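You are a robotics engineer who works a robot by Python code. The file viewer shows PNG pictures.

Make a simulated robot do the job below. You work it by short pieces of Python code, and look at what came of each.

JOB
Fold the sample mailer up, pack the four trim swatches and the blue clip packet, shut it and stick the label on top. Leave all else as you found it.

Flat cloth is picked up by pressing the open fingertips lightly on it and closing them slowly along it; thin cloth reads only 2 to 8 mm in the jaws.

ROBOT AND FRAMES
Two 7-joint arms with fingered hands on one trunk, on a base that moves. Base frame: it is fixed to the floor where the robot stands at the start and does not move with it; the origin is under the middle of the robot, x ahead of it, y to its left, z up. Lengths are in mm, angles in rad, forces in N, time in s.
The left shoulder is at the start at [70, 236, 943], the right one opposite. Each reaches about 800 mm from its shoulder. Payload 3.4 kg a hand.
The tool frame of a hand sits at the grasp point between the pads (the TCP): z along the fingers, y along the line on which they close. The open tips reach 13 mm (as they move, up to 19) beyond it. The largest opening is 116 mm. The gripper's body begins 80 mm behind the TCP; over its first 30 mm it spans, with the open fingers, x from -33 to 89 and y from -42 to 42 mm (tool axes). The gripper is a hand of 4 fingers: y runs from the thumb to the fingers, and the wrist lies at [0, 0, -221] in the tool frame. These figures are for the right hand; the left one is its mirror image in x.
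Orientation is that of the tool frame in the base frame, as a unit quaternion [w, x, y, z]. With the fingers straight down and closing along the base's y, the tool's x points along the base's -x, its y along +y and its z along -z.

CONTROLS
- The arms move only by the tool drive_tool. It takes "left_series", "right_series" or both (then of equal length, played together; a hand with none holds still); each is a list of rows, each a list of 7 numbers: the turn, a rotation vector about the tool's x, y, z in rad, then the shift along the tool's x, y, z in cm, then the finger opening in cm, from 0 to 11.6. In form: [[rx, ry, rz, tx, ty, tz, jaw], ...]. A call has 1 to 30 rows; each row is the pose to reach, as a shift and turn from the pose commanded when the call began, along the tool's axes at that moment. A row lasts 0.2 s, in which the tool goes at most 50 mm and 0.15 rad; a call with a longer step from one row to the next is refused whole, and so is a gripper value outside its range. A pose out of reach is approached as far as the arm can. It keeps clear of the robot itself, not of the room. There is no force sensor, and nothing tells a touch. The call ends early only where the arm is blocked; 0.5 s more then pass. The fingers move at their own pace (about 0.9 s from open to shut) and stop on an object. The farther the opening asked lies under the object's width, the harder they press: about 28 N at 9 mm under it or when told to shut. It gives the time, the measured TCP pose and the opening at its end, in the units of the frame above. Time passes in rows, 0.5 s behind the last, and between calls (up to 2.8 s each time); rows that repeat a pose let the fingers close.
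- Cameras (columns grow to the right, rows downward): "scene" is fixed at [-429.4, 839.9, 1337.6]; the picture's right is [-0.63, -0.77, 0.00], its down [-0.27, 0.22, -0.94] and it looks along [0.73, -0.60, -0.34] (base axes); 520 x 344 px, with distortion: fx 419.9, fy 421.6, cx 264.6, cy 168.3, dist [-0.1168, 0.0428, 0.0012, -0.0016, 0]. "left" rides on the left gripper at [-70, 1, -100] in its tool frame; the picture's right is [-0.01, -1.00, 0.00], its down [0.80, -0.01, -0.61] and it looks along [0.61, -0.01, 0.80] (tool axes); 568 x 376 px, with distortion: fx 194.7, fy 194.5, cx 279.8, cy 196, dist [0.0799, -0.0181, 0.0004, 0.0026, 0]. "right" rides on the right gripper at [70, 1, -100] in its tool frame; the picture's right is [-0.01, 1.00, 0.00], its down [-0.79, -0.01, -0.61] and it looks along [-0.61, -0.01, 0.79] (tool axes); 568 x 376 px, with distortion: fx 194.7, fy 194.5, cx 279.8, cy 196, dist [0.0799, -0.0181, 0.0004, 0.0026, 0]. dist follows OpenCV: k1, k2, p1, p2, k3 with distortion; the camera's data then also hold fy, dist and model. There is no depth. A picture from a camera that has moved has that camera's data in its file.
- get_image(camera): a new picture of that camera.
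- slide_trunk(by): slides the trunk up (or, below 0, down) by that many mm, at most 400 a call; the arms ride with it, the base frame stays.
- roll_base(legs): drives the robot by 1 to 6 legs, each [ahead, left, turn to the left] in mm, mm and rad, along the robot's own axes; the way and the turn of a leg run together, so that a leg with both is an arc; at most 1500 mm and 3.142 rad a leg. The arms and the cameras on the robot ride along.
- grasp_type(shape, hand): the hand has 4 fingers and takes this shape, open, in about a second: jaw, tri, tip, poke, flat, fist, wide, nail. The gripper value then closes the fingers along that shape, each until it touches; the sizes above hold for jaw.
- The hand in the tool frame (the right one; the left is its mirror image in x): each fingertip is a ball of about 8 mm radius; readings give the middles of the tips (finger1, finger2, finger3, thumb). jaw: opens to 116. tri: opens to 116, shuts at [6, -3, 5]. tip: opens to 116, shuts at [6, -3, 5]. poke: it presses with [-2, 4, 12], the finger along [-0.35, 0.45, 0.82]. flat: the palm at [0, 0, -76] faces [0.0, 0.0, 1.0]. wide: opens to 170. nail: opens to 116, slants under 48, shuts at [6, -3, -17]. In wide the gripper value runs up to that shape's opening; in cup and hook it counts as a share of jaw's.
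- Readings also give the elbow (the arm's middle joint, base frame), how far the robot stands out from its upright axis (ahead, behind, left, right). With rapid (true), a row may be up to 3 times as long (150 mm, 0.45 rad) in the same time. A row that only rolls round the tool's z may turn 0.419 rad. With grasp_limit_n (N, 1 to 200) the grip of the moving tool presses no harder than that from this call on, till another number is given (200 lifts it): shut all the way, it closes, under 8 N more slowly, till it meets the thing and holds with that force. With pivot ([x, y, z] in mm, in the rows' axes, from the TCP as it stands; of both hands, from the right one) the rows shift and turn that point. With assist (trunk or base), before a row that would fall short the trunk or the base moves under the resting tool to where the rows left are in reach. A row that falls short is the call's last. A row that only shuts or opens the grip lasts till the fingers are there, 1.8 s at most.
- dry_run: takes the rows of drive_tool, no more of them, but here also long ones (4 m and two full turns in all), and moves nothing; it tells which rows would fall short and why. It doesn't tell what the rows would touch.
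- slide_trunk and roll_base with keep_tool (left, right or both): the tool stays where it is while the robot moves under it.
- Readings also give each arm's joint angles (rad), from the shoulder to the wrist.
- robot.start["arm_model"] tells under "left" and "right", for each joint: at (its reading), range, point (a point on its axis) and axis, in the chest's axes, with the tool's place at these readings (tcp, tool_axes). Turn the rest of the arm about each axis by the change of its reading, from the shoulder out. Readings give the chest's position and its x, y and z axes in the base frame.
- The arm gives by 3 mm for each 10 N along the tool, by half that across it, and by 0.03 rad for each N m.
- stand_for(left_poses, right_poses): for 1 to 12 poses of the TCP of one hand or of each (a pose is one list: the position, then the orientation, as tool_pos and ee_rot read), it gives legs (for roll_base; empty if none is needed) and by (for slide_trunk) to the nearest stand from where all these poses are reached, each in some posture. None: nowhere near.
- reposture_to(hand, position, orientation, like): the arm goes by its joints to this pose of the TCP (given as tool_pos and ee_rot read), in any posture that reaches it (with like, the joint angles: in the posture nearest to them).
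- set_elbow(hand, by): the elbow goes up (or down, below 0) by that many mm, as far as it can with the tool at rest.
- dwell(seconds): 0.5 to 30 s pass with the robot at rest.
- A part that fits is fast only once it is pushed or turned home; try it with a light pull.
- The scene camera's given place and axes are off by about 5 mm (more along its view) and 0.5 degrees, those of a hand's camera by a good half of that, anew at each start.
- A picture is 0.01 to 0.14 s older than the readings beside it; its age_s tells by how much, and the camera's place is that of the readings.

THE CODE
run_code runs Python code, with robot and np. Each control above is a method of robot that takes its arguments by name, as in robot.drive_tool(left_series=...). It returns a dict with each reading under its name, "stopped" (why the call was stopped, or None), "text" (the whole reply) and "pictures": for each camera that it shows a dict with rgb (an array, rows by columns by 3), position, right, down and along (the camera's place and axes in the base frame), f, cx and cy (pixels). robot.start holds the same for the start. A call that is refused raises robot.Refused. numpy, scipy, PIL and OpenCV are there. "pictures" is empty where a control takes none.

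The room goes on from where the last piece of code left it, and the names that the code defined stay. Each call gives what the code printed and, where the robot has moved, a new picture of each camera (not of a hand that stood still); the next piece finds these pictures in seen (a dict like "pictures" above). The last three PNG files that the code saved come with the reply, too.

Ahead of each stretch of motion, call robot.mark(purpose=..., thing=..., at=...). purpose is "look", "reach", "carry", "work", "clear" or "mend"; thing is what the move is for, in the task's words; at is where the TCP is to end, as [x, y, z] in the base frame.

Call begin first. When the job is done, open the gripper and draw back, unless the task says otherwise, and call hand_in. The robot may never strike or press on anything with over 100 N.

Request:
begin()

```text
The code runs in /workdir/runs/start0.
time_s: 0.0
left_tool_pos: [475.4, -1.4, 955.4]
left_ee_rot: [-0.001, 0.0, 1.0, 0.001]
left_finger_gap: 115.9
left_shape: jaw
left_fingertips: [[-19.4, 66.6, 5.3], [19.1, 66.0, 4.8], [19.3, -66.0, 4.9], [-19.5, -65.7, 5.2]]
left_joint angles: [1.918, 0.082, -1.269, 1.1, 1.751, -2.011, 2.681]
left_elbow: [327.7, 231.4, 1046.4]
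right_tool_pos: [347.9, -398.6, 979.7]
right_ee_rot: [-0.001, -0.001, 1.0, 0.0]
right_finger_gap: 115.9
right_shape: jaw
right_fingertips: [[18.9, 66.2, 4.1], [-18.5, 66.3, 4.7], [-18.9, -65.5, 5.3], [19.0, -66.3, 5.4]]
right_joint angles: [0.082, 1.984, 0.473, 1.768, 2.133, -1.983, -1.169]
right_elbow: [85.1, -480.6, 1069.7]
trunk travel left (down, up): [-450.0, 490.0]
robot x, y, heading: [-1.0, -0.7, -0.0]
stands out: [570.0, 263.0, 303.0, 554.0]
chest position: [1.8, -1.8, 944.1]
chest axes: [[1.0, 0.0, -0.0023], [0.0, 1.0, 0.0015], [0.0023, -0.0015, 1.0]]
at 0 s; pictures: scene, right, left
```

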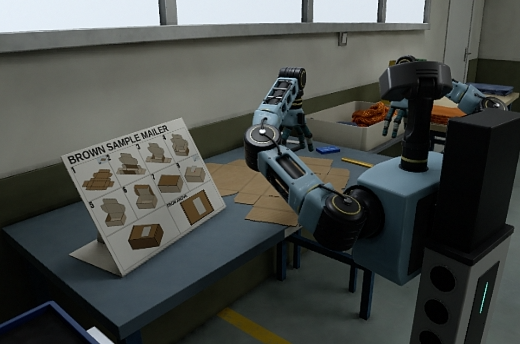

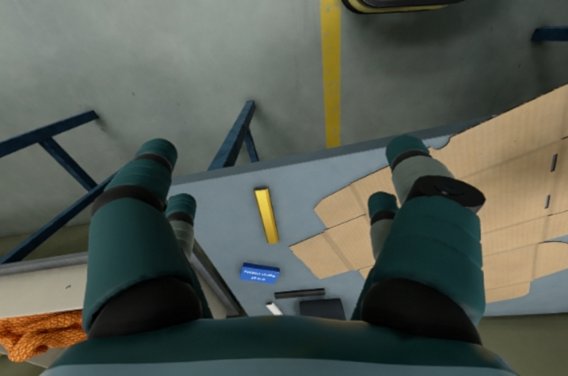

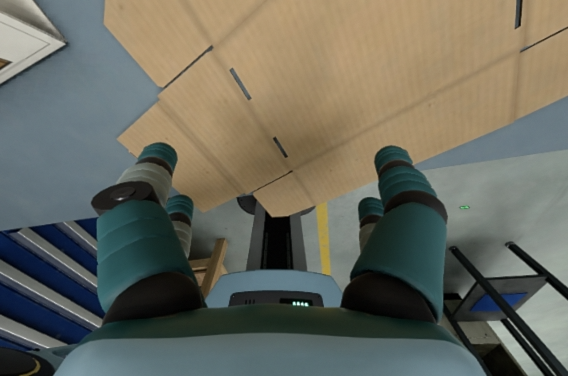

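```python
import numpy as np, cv2, os
from PIL import Image
print(os.getcwd())
print(robot.start.keys())
for k,v in robot.start.items():
    if k not in('pictures','text'): print(k, v)
for c,p in robot.start['pictures'].items():
    print(c,{k:v for k,v in p.items() if k!='rgb'})
def up(rgb,name,box=None,s=3):
    im=Image.fromarray(rgb)
    if box: im=im.crop(box)
    im=im.resize((int(im.width*s),int(im.height*s)),Image.LANCZOS); im.save(name)
P=robot.start['pictures']
up(P['scene']['rgb'],'s.png',s=3)
up(P['scene']['rgb'],'card.png',(50,105,240,290),7)
up(P['right']['rgb'],'r.png',s=3)
```

```text
/workdir/runs/start0
dict_keys(['stopped', 'text', 'time_s', 'left_tool_pos', 'left_ee_rot', 'left_finger_gap', 'left_shape', 'left_fingertips', 'left_joint angles', 'left_elbow', 'right_tool_pos', 'right_ee_rot', 'right_finger_gap', 'right_shape', 'right_fingertips', 'right_joint angles', 'right_elbow', 'trunk travel left (down, up)', 'robot x, y, heading', 'stands out', 'chest position', 'chest axes', 'pictures', 'arm_model'])
stopped None
time_s 0.0
left_tool_pos [475.4, -1.4, 955.4]
left_ee_rot [-0.001, 0.0, 1.0, 0.001]
left_finger_gap 115.9
left_shape jaw
left_fingertips [[-19.4, 66.6, 5.3], [19.1, 66.0, 4.8], [19.3, -66.0, 4.9], [-19.5, -65.7, 5.2]]
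left_joint angles [1.918, 0.082, -1.269, 1.1, 1.751, -2.011, 2.681]
left_elbow [327.7, 231.4, 1046.4]
right_tool_pos [347.9, -398.6, 979.7]
right_ee_rot [-0.001, -0.001, 1.0, 0.0]
right_finger_gap 115.9
right_shape jaw
right_fingertips [[18.9, 66.2, 4.1], [-18.5, 66.3, 4.7], [-18.9, -65.5, 5.3], [19.0, -66.3, 5.4]]
right_joint angles [0.082, 1.984, 0.473, 1.768, 2.133, -1.983, -1.169]
right_elbow [85.1, -480.6, 1069.7]
trunk travel left (down, up) [-450.0, 490.0]
robot x, y, heading [-1.0, -0.7, -0.0]
stands out [570.0, 263.0, 303.0, 554.0]
chest position [1.8, -1.8, 944.1]
chest axes [[1.0, 0.0, -0.0023], [0.0, 1.0, 0.0015], [0.0023, -0.0015, 1.0]]
arm_model {'left': {'at': [1.91759, 0.0829, -1.26955, 1.09921, 1.75091, -2.01062, 2.68048], 'range': [[-1.15192, 2.96706], [-0.40143, 2.56563], [-2.56563, 2.56563], [0.03491, 2.51327], [-2.86234, 2.86234], [-2.00713, 2.00713], [-3.00197, 3.00197]], 'point': [[67.8, 170.6, 0.0], [67.8, 237.5, -0.1], [144.6, 244.3, 27.9], [323.1, 233.0, 101.9], [386.4, 168.9, 148.2], [469.2, 1.8, 236.7], [469.4, 1.7, 181.7]], 'axis': [[0.0, -1.0, 0.0015], [-0.3421, 0.0014, 0.9397], [-0.9364, -0.0833, -0.3408], [0.3498, -0.297, -0.8885], [-0.4012, 0.8096, -0.4285], [-0.8955, -0.445, -0.0022], [-0.0033, 0.0017, 1.0]], 'slides': [False, False, False, False, False, False, False], 'tcp': [469.9, 1.4, 15.2], 'tool_axes': [[-1.0, 0.0, -0.0033], [0.0, 1.0, -0.0017], [0.0033, -0.0017, -1.0]]}, 'right': {'at': [0.08168, 1.98531, 0.47368, 1.76819, 2.13262, -1.982, -1.16937], 'range': [[-1.15192, 2.96706], [-0.40143, 2.56563], [-2.56563, 2.56563], [0.03491, 2.51327], [-2.86234, 2.86234], [-2.00713, 2.00713], [-3.00197, 3.00197]], 'point': [[67.8, -167.8, 0.5], [67.8, -234.7, 0.6], [65.0, -309.7, 33.6], [83.0, -479.6, 124.8], [168.6, -469.2, 177.9], [342.3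, -394.9, 260.9], [342.5, -395.0, 205.9]], 'axis': [[0.0, -1.0, 0.0015], [-0.9965, -0.0001, -0.0839], [-0.0338, -0.9147, 0.4027], [-0.5229, 0.3595, 0.7729], [0.8418, 0.3603, 0.4019], [0.392, -0.92, 0.0038], [0.0036, -0.0026, -1.0]], 'slides': [False, False, False, False, False, False, False], 'tcp': [343.1, -395.4, 39.4], 'tool_axes': [[-1.0, -0.0013, -0.0036], [-0.0013, 1.0, -0.0026], [0.0036, -0.0026, -1.0]]}}
scene {'position': array([-429.4,  839.9, 1337.6]), 'right': array([-0.6344, -0.773 ,  0.    ]), 'down': array([-0.265 ,  0.2175, -0.9394]), 'along': array([ 0.7262, -0.5959, -0.3428]), 'f': 419.9, 'cx': 264.6, 'cy': 168.3, 'fy': 421.6, 'dist': array([-0.1168,  0.0428,  0.0012, -0.0016,  0.    ]), 'model': 'radial', 'age_s': 0.109}
right {'position': array([ 277.2, -397.6, 1079.6]), 'right': array([ 7.9e-03,  1.0e+00, -7.0e-04]), 'down': array([ 0.7953, -0.0058,  0.6062]), 'along': array([ 0.6062, -0.0054, -0.7953]), 'f': 194.7, 'cx': 279.8, 'cy': 196.0, 'fy': 194.5, 'dist': array([ 0.0799, -0.0181,  0.0004,  0.0026,  0.    ]), 'model': 'radial', 'age_s': 0.035}
left {'position': array([ 5.4390e+02, -1.0000e-01,  1.0555e+03]), 'right': array([ 9.2e-03, -1.0e+00,  5.0e-04]), 'down': array([-0.7937, -0.007 ,  0.6083]), 'along': array([-0.6082, -0.0061, -0.7937]), 'f': 194.7, 'cx': 279.8, 'cy': 196.0, 'fy': 194.5, 'dist': array([ 0.0799, -0.0181,  0.0004,  0.0026,  0.    ]), 'model': 'radial', 'age_s': 0.022}
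at 0 s; pictures: s.png, card.png, r.png
```

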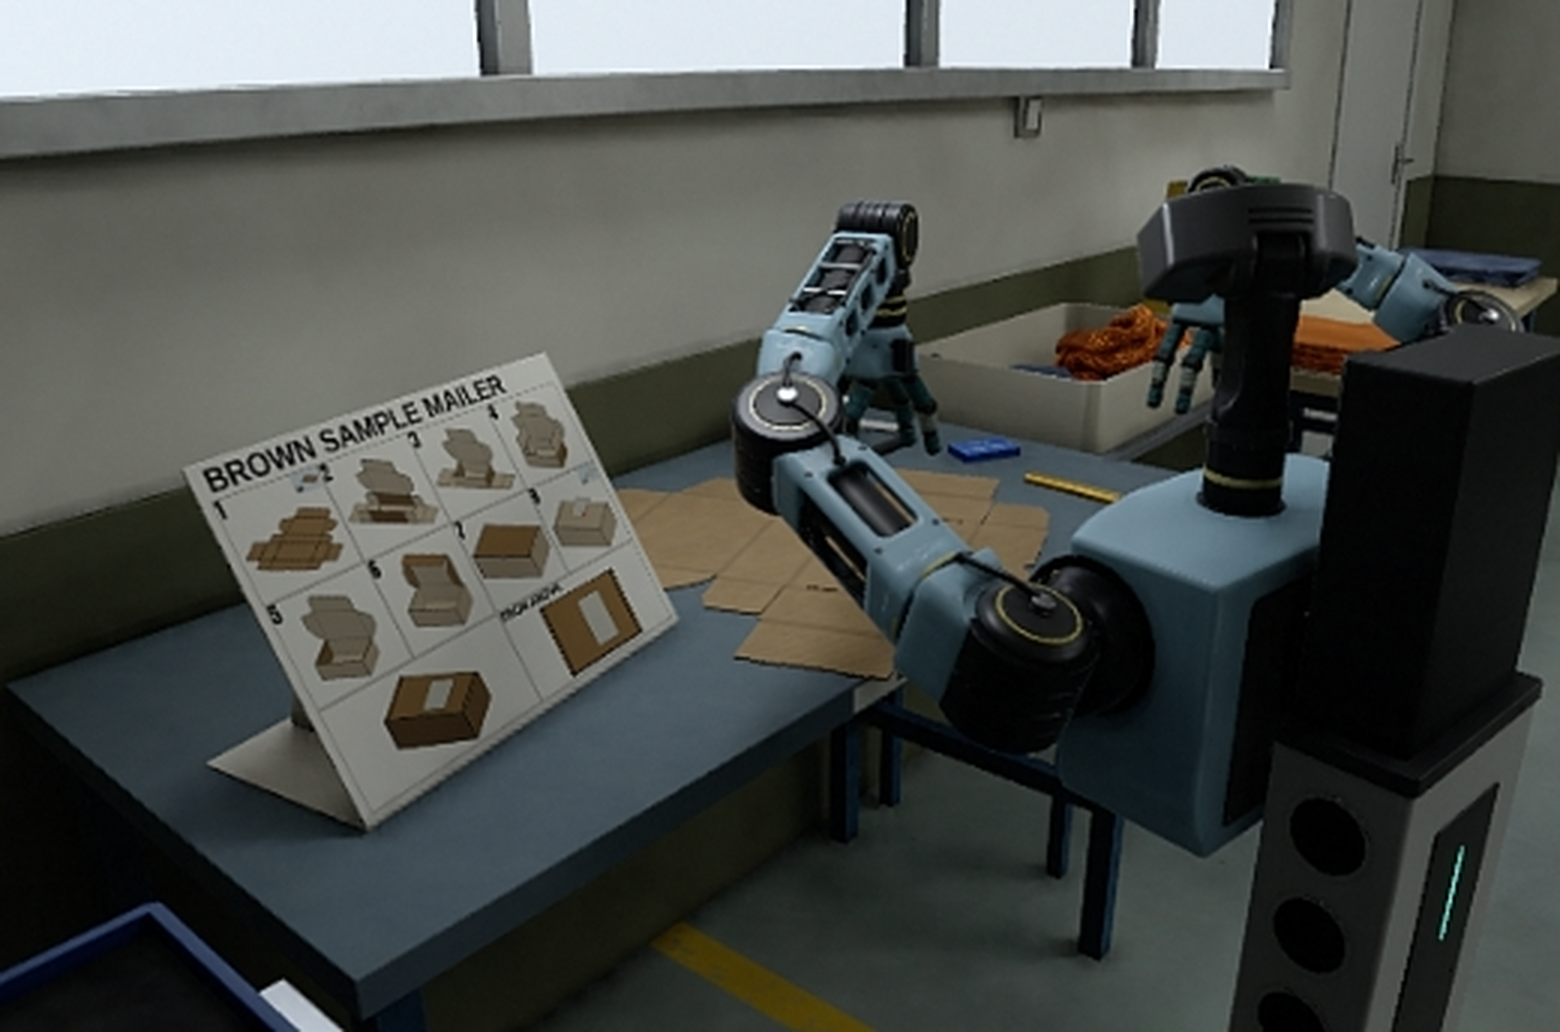

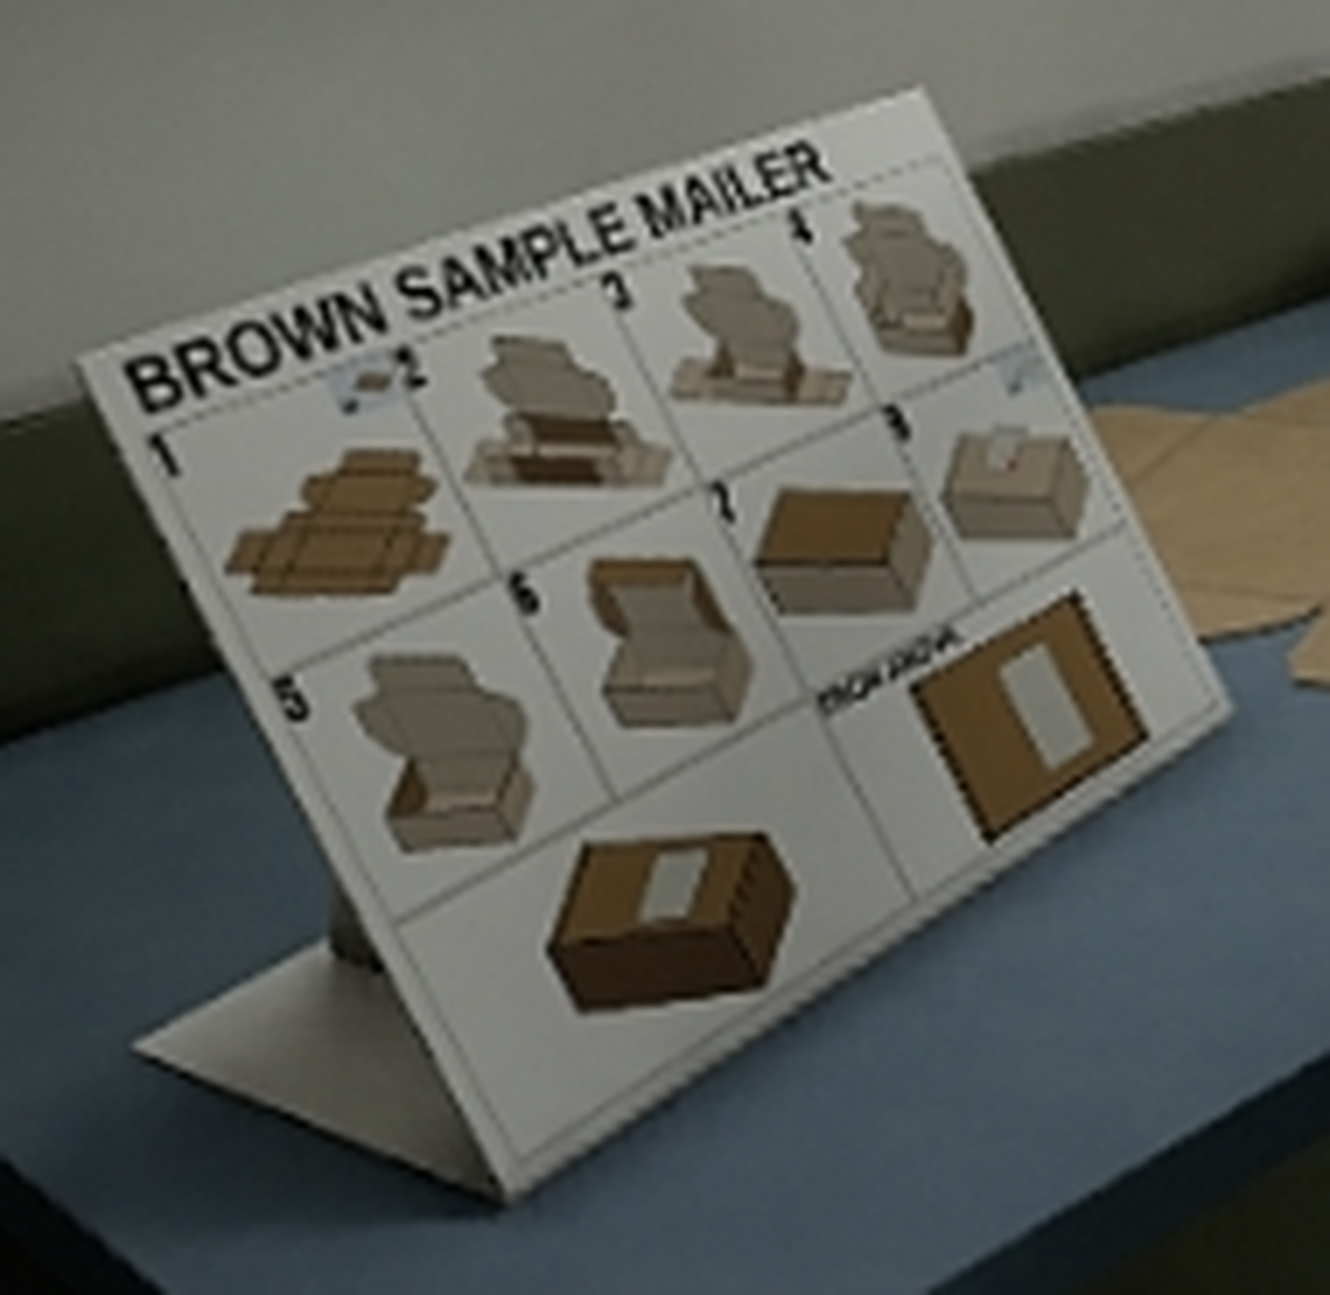

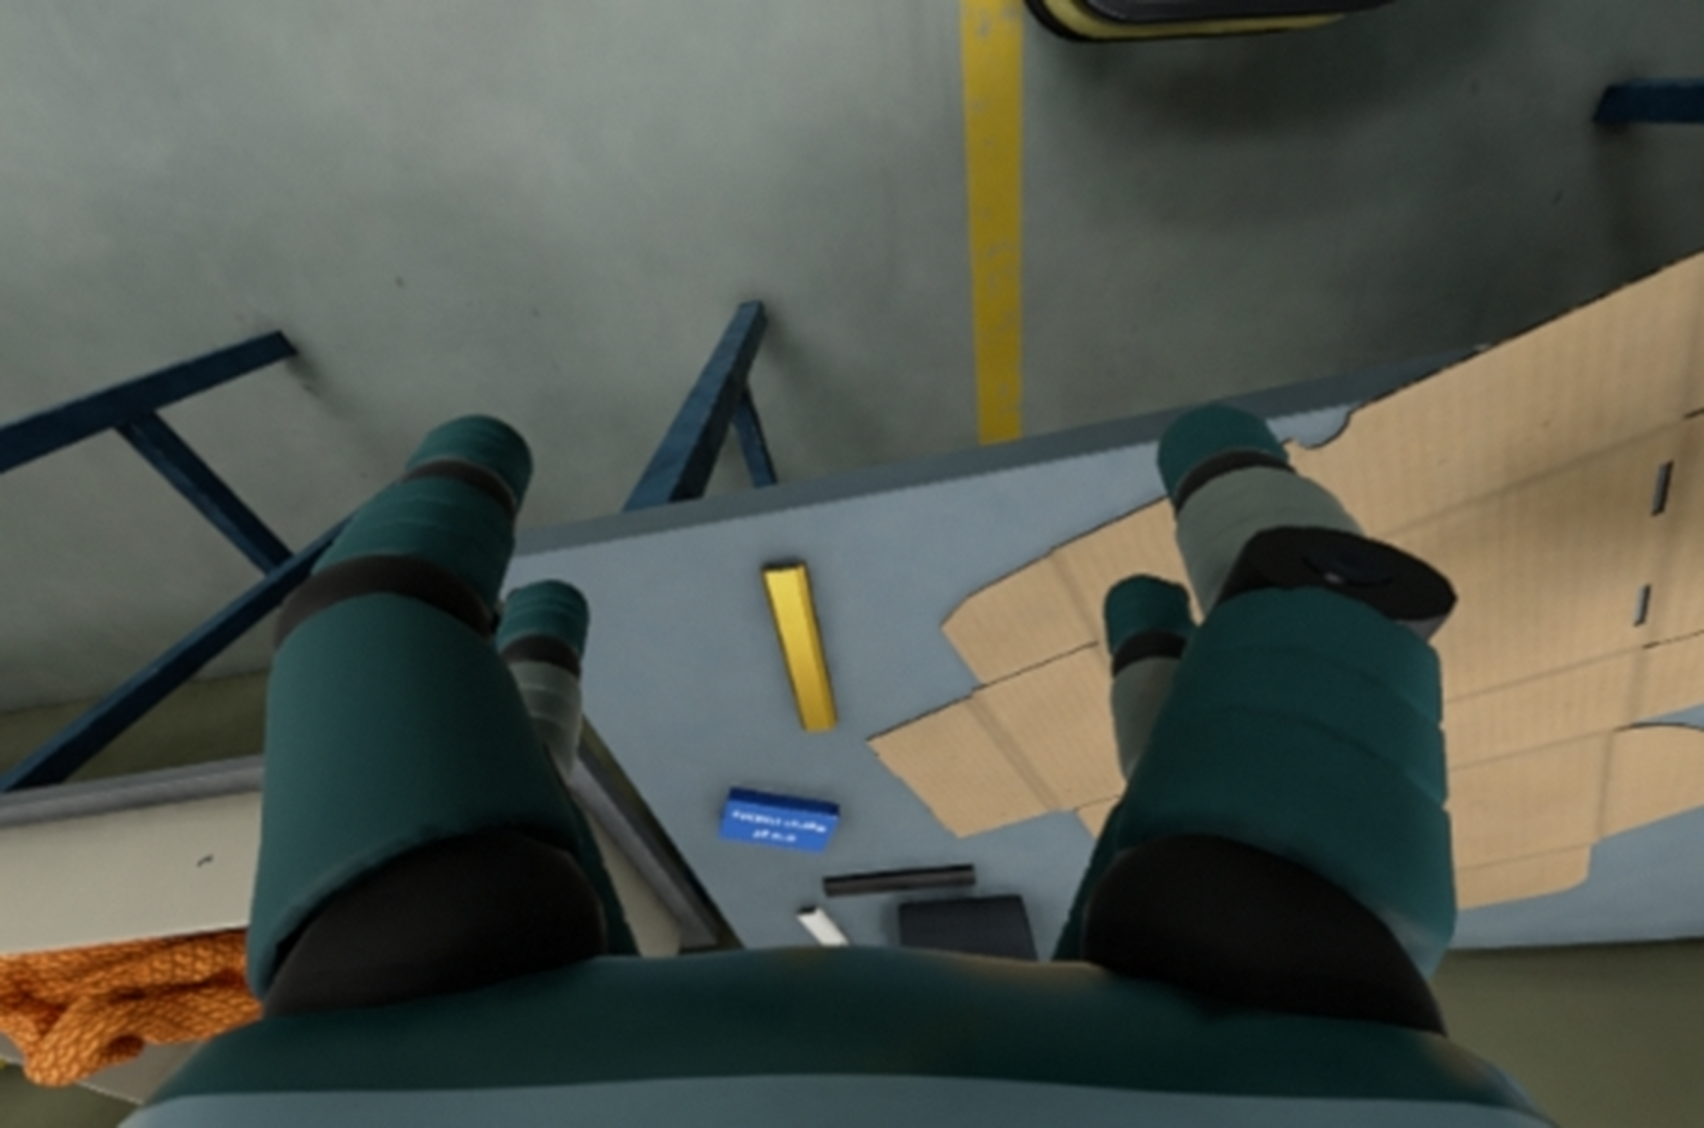

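```python
from scipy.spatial.transform import Rotation as Rot
def camK(p): return np.array([[p['f'],0,p['cx']],[0,p.get('fy',p['f']),p['cy']],[0,0,1.]])
def camR(p): return np.array([p['right'],p['down'],p['along']])
def ray(p,uv):
    uv=np.array(uv,float).reshape(-1,1,2)
    n=cv2.undistortPointsIter(uv,camK(p),np.array(p['dist']),None,None,(3,100,1e-9)).reshape(-1,2)
    d=np.c_[n,np.ones(len(n))]@camR(p)
    return d/np.linalg.norm(d,axis=1)[:,None]
def onz(p,uv,z):
    d=ray(p,uv); o=np.array(p['position']); t=(z-o[2])/d[:,2]
    return np.squeeze(o+d*t[:,None])
def proj(p,X):
    X=np.array(X,float).reshape(-1,3)
    c=(X-p['position'])@camR(p).T
    x=c[:,0]/c[:,2]; y=c[:,1]/c[:,2]; k1,k2,p1,p2,k3=p['dist']; r2=x*x+y*y
    f=1+k1*r2+k2*r2**2+k3*r2**3
    xd=x*f+2*p1*x*y+p2*(r2+2*x*x); yd=y*f+p1*(r2+2*y*y)+2*p2*x*y
    uv=np.c_[p['f']*xd+p['cx'],p.get('fy',p['f'])*yd+p['cy']]
    uv[(c[:,2]<=1)|(r2>4.0)]=-1e4
    return uv
def tri(obs):
    A=np.zeros((3,3));b=np.zeros(3);L=[]
    for p,uv in obs:
        d=ray(p,uv)[0];M=np.eye(3)-np.outer(d,d);A+=M;b+=M@p['position'];L.append((M,p['position']))
    X=np.linalg.solve(A,b)
    return X.round(1),[round(float(np.linalg.norm(M@(X-o))),1) for M,o in L]
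def ortho(p,z,xr,yr,s=1.5,grid=50,name=None):
    xs=np.arange(xr[1],xr[0],-1/s); ys=np.arange(yr[1],yr[0],-1/s)
    XX,YY=np.meshgrid(xs,ys,indexing='ij')
    uv=proj(p,np.c_[XX.ravel(),YY.ravel(),np.full(XX.size,z)]).astype(np.float32)
    im=cv2.remap(p['rgb'],uv[:,0].reshape(XX.shape),uv[:,1].reshape(XX.shape),cv2.INTER_CUBIC)
    im=np.ascontiguousarray(im)
    if grid:
        ov=im.copy()
        for x in range(int(np.ceil(xr[0]/grid))*grid,int(xr[1])+1,grid):
            r=int(round((xr[1]-x)*s)); cv2.line(ov,(0,r),(im.shape[1],r),(255,255,255),1); cv2.putText(im,str(x),(2,r-2),0,0.45,(255,255,0),1);cv2.putText(ov,str(x),(2,r-2),0,0.45,(255,255,0),1)
        for y in range(int(np.ceil(yr[0]/grid))*grid,int(yr[1])+1,grid):
            c=int(round((yr[1]-y)*s)); cv2.line(ov,(c,0),(c,im.shape[0]),(255,255,255),1); cv2.putText(im,str(y),(c+2,12),0,0.45,(255,255,0),1);cv2.putText(ov,str(y),(c+2,12),0,0.45,(255,255,0),1)
        im=cv2.addWeighted(im,0.75,ov,0.25,0)
    if name: Image.fromarray(im).save(name)
    return im
P0=P
print(tri([(P['scene'],(1025/3-.33,478/3-.33)),(P['right'],(820/3-.33,728/3-.33))]))
print(tri([(P['scene'],(998/3-.33,479/3-.33)),(P['right'],(868/3-.33,741/3-.33))]))
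print(tri([(P['scene'],(736/3-.33,657/3-.33)),(P['left'],(118,138))]))
up(P['left']['rgb'],'l.png',s=3)
```

```text
(array([ 615.6, -416.4,  796.1]), [4.7, 4.7])
(array([ 631.3, -380.7,  797.2]), [3.4, 3.4])
(array([437.1, 207.4, 796.7]), [5.2, 5.2])
at 0 s; pictures: l.png
```

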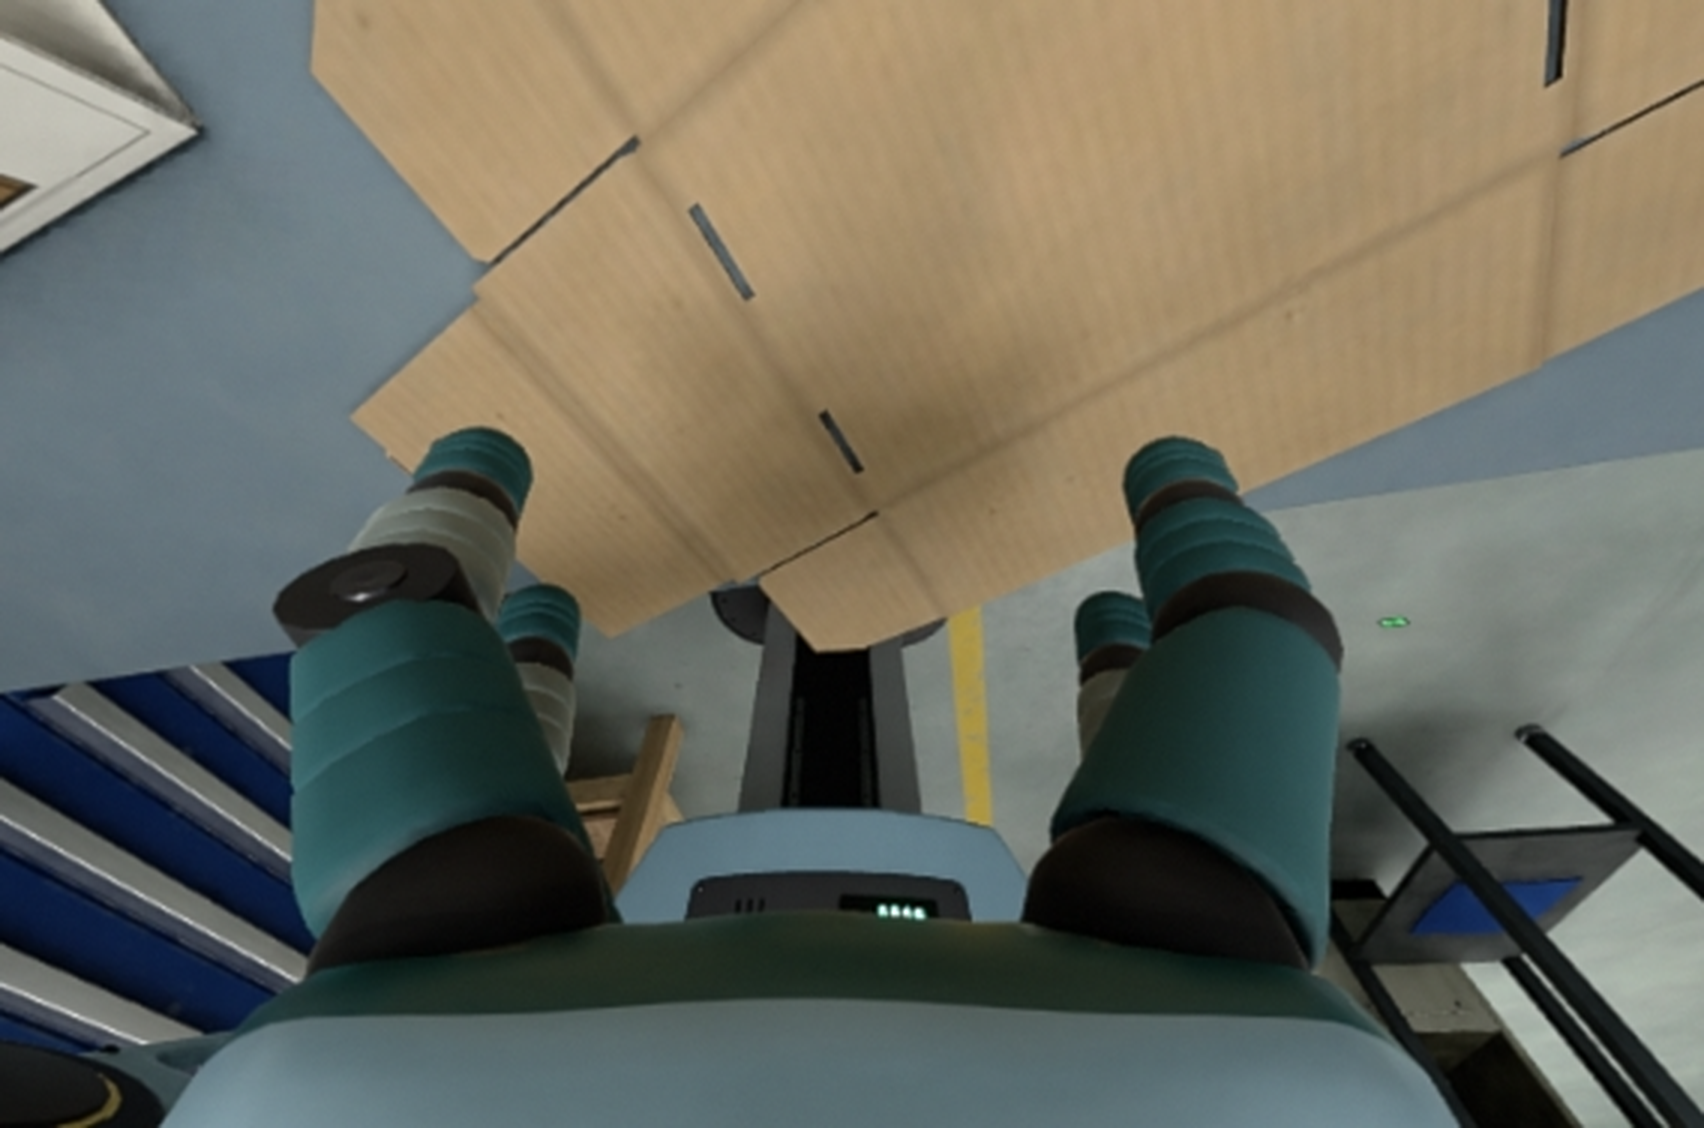

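```python
for c in P: ortho(P[c],797,(200,1150),(-700,700),s=1.1,name=f'o_{c}.png')
```

```text
at 0 s; pictures: o_scene.png, o_right.png, o_left.png
```

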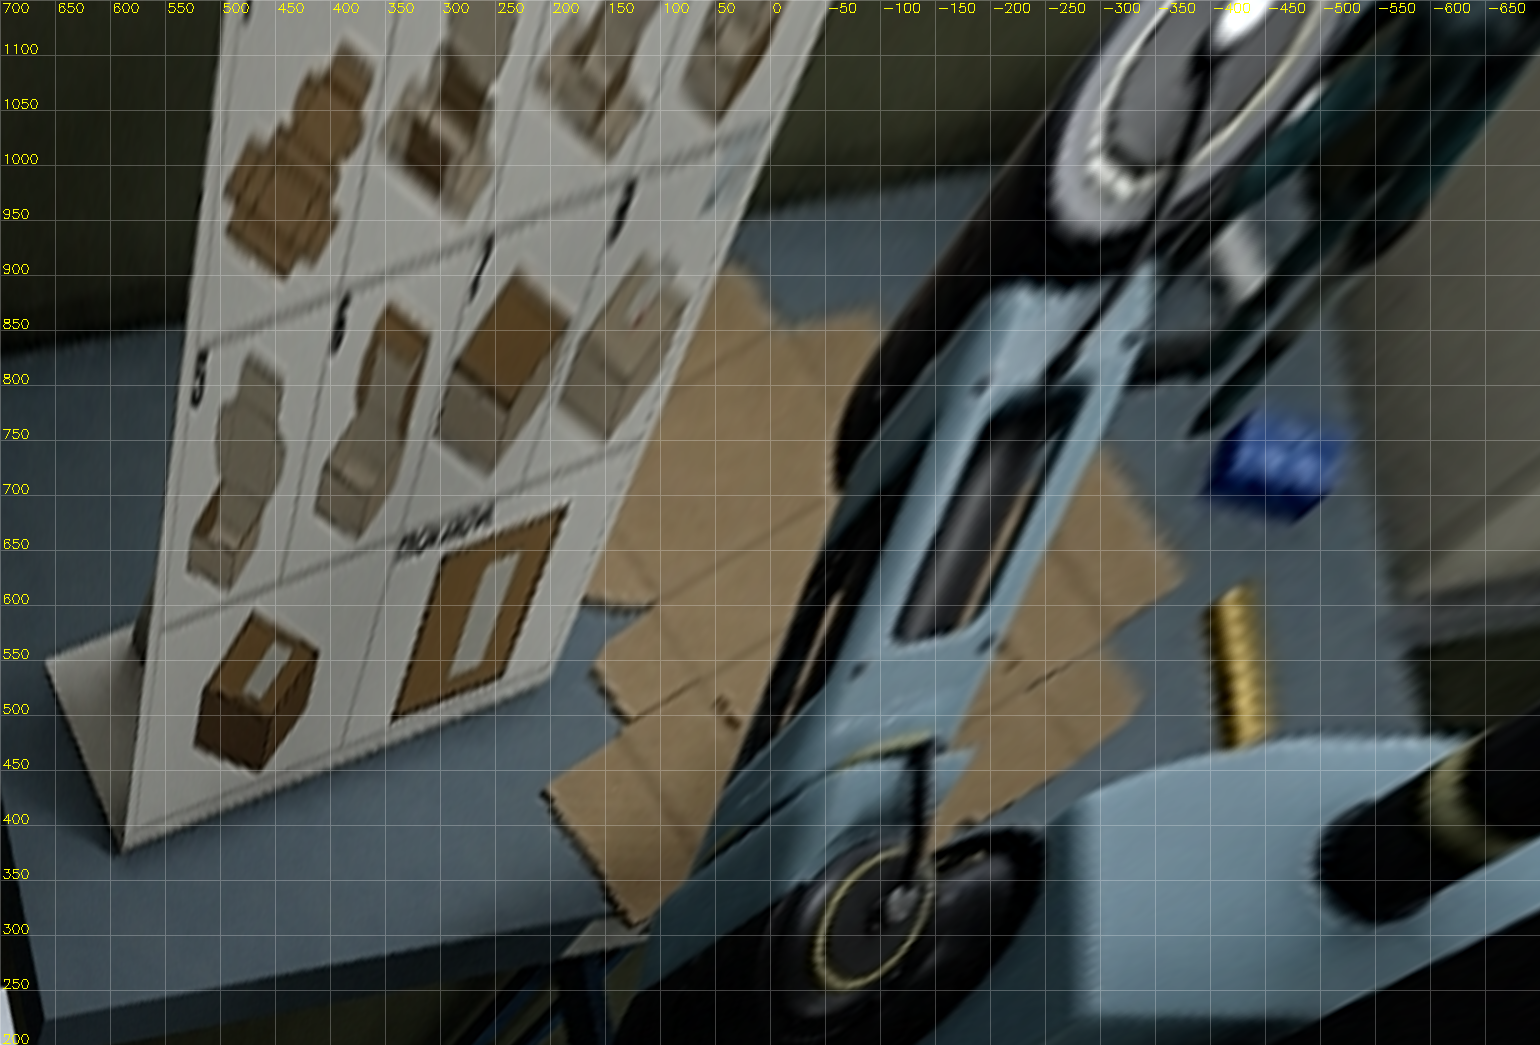

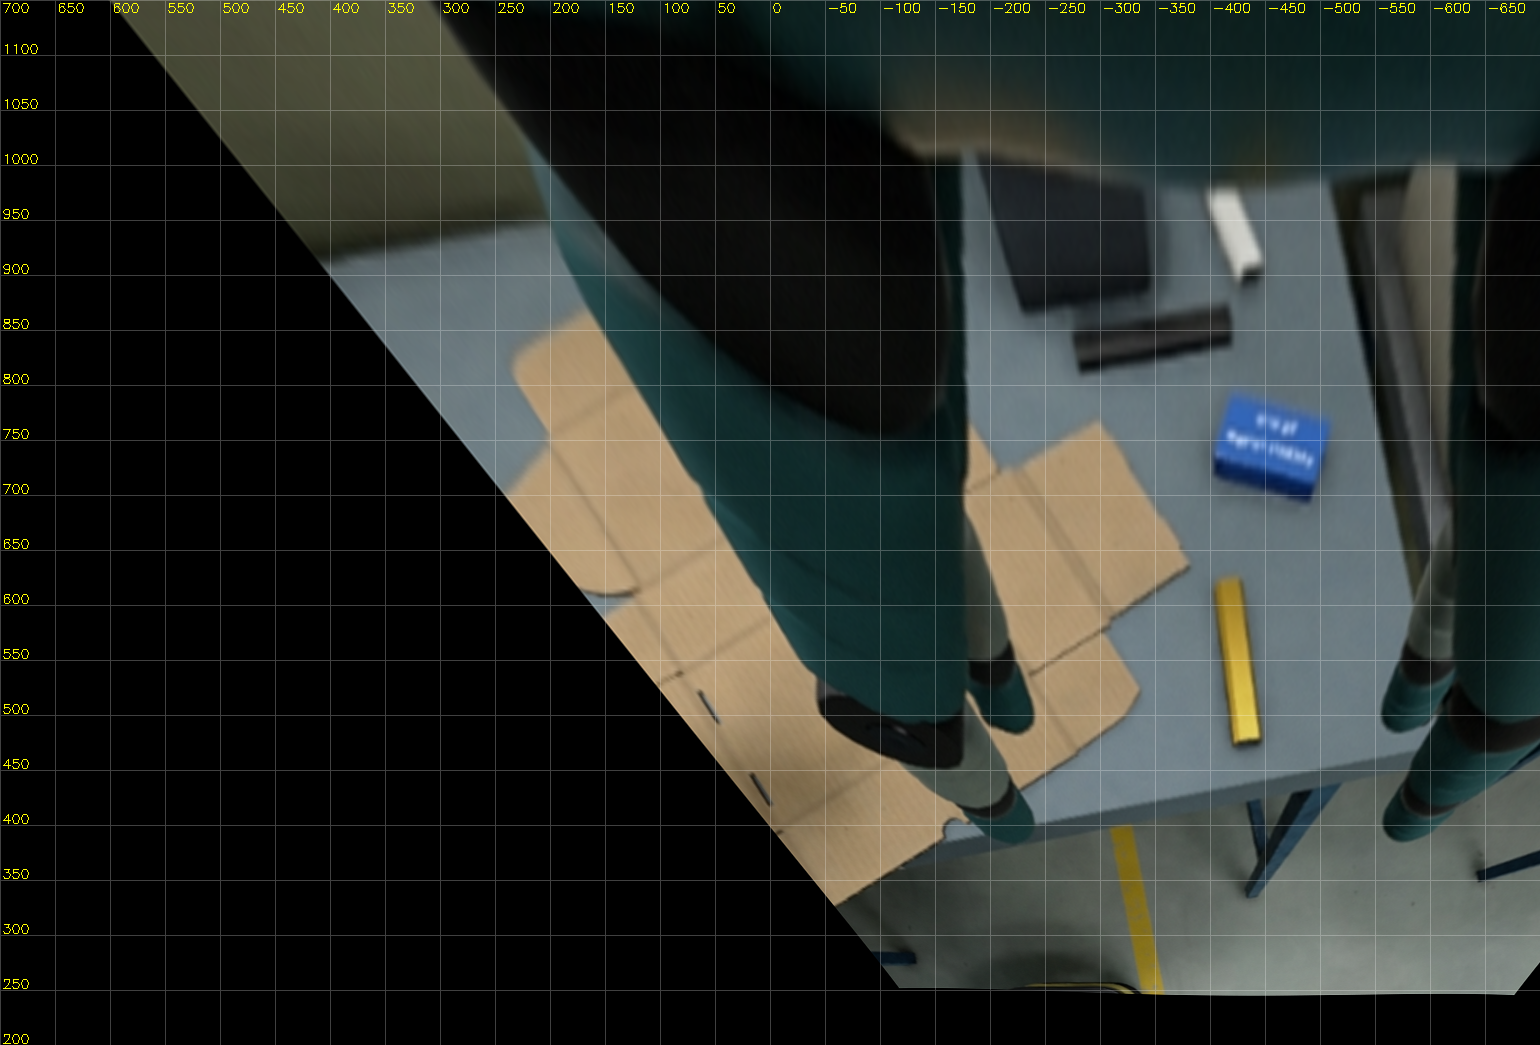

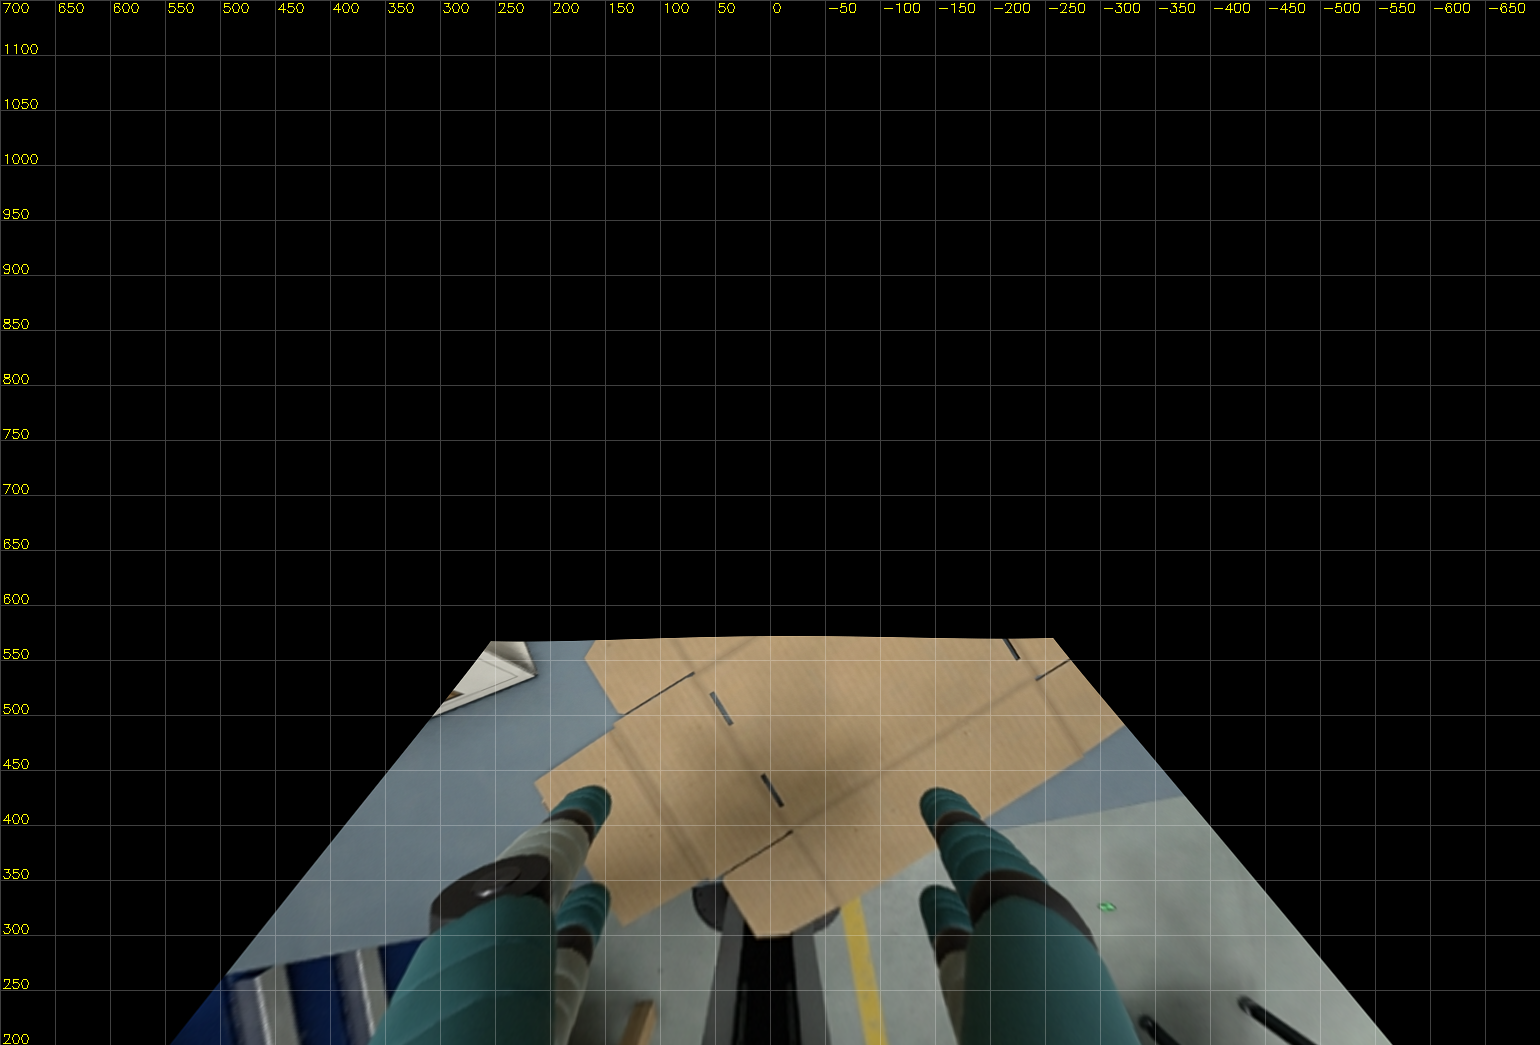

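```python
LOG=[]
def q2R(q): return Rot.from_quat([q[1],q[2],q[3],q[0]]).as_matrix()
def R2q(R):
    q=Rot.from_matrix(R).as_quat(); return [float(q[3]),float(q[0]),float(q[1]),float(q[2])]
last=robot.start
def show(r):
    global last
    last=r
    print('t',r['time_s'],'stopped',r['stopped'])
    for h in('left','right'):
        if h+'_tool_pos' in r:
            print(h,r[h+'_tool_pos'],r[h+'_ee_rot'],'gap',r[h+'_finger_gap'],r[h+'_shape'],'q',r[h+'_joint angles'],'elb',r[h+'_elbow'])
robot.mark(purpose='look',thing='sample mailer, swatches, clip packet and label',at=[348,-399,1200])
r=robot.slide_trunk(by=220); show(r); print(r['text'])
P1={c:robot.get_image(camera=c)['pictures'][c] for c in('scene','left','right')}
up(P1['right']['rgb'],'r.png',s=3); up(P1['scene']['rgb'],'s.png',s=3); up(P1['left']['rgb'],'l.png',s=3)
```

```text
t 3.4 stopped None
left [475.0, -1.6, 1175.6] [-0.001, 0.0, 1.0, 0.002] gap 115.9 jaw q [1.918, 0.08, -1.267, 1.094, 1.749, -2.014, 2.679] elb [325.9, 231.4, 1262.5]
right [349.1, -398.6, 1199.2] [-0.001, -0.001, 1.0, 0.0] gap 115.9 jaw q [0.086, 1.984, 0.471, 1.77, 2.135, -1.984, -1.169] elb [81.9, -482.3, 1287.8]
time_s: 3.4
left_tool_pos: [475.0, -1.6, 1175.6]
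left_ee_rot: [-0.001, 0.0, 1.0, 0.002]
left_finger_gap: 115.9
left_shape: jaw
left_fingertips: [[-19.4, 66.6, 5.3], [19.1, 66.0, 4.8], [19.3, -66.0, 4.9], [-19.5, -65.7, 5.2]]
left_joint angles: [1.918, 0.08, -1.267, 1.094, 1.749, -2.014, 2.679]
left_elbow: [325.9, 231.4, 1262.5]
right_tool_pos: [349.1, -398.6, 1199.2]
right_ee_rot: [-0.001, -0.001, 1.0, 0.0]
right_finger_gap: 115.9
right_shape: jaw
right_fingertips: [[18.9, 66.2, 4.1], [-18.5, 66.3, 4.7], [-18.9, -65.5, 5.3], [19.0, -66.3, 5.4]]
right_joint angles: [0.086, 1.984, 0.471, 1.77, 2.135, -1.984, -1.169]
right_elbow: [81.9, -482.3, 1287.8]
trunk travel left (down, up): [-670.0, 270.0]
robot x, y, heading: [-1.0, -0.7, -0.0]
stands out: [571.0, 263.0, 302.0, 555.0]
chest position: [3.5, -2.4, 1162.4]
chest axes: [[1.0, 0.0, -0.0024], [0.0, 1.0, 0.0016], [0.0024, -0.0016, 1.0]]
at 3 s; pictures: scene, right, left, r.png, s.png, l.png
```

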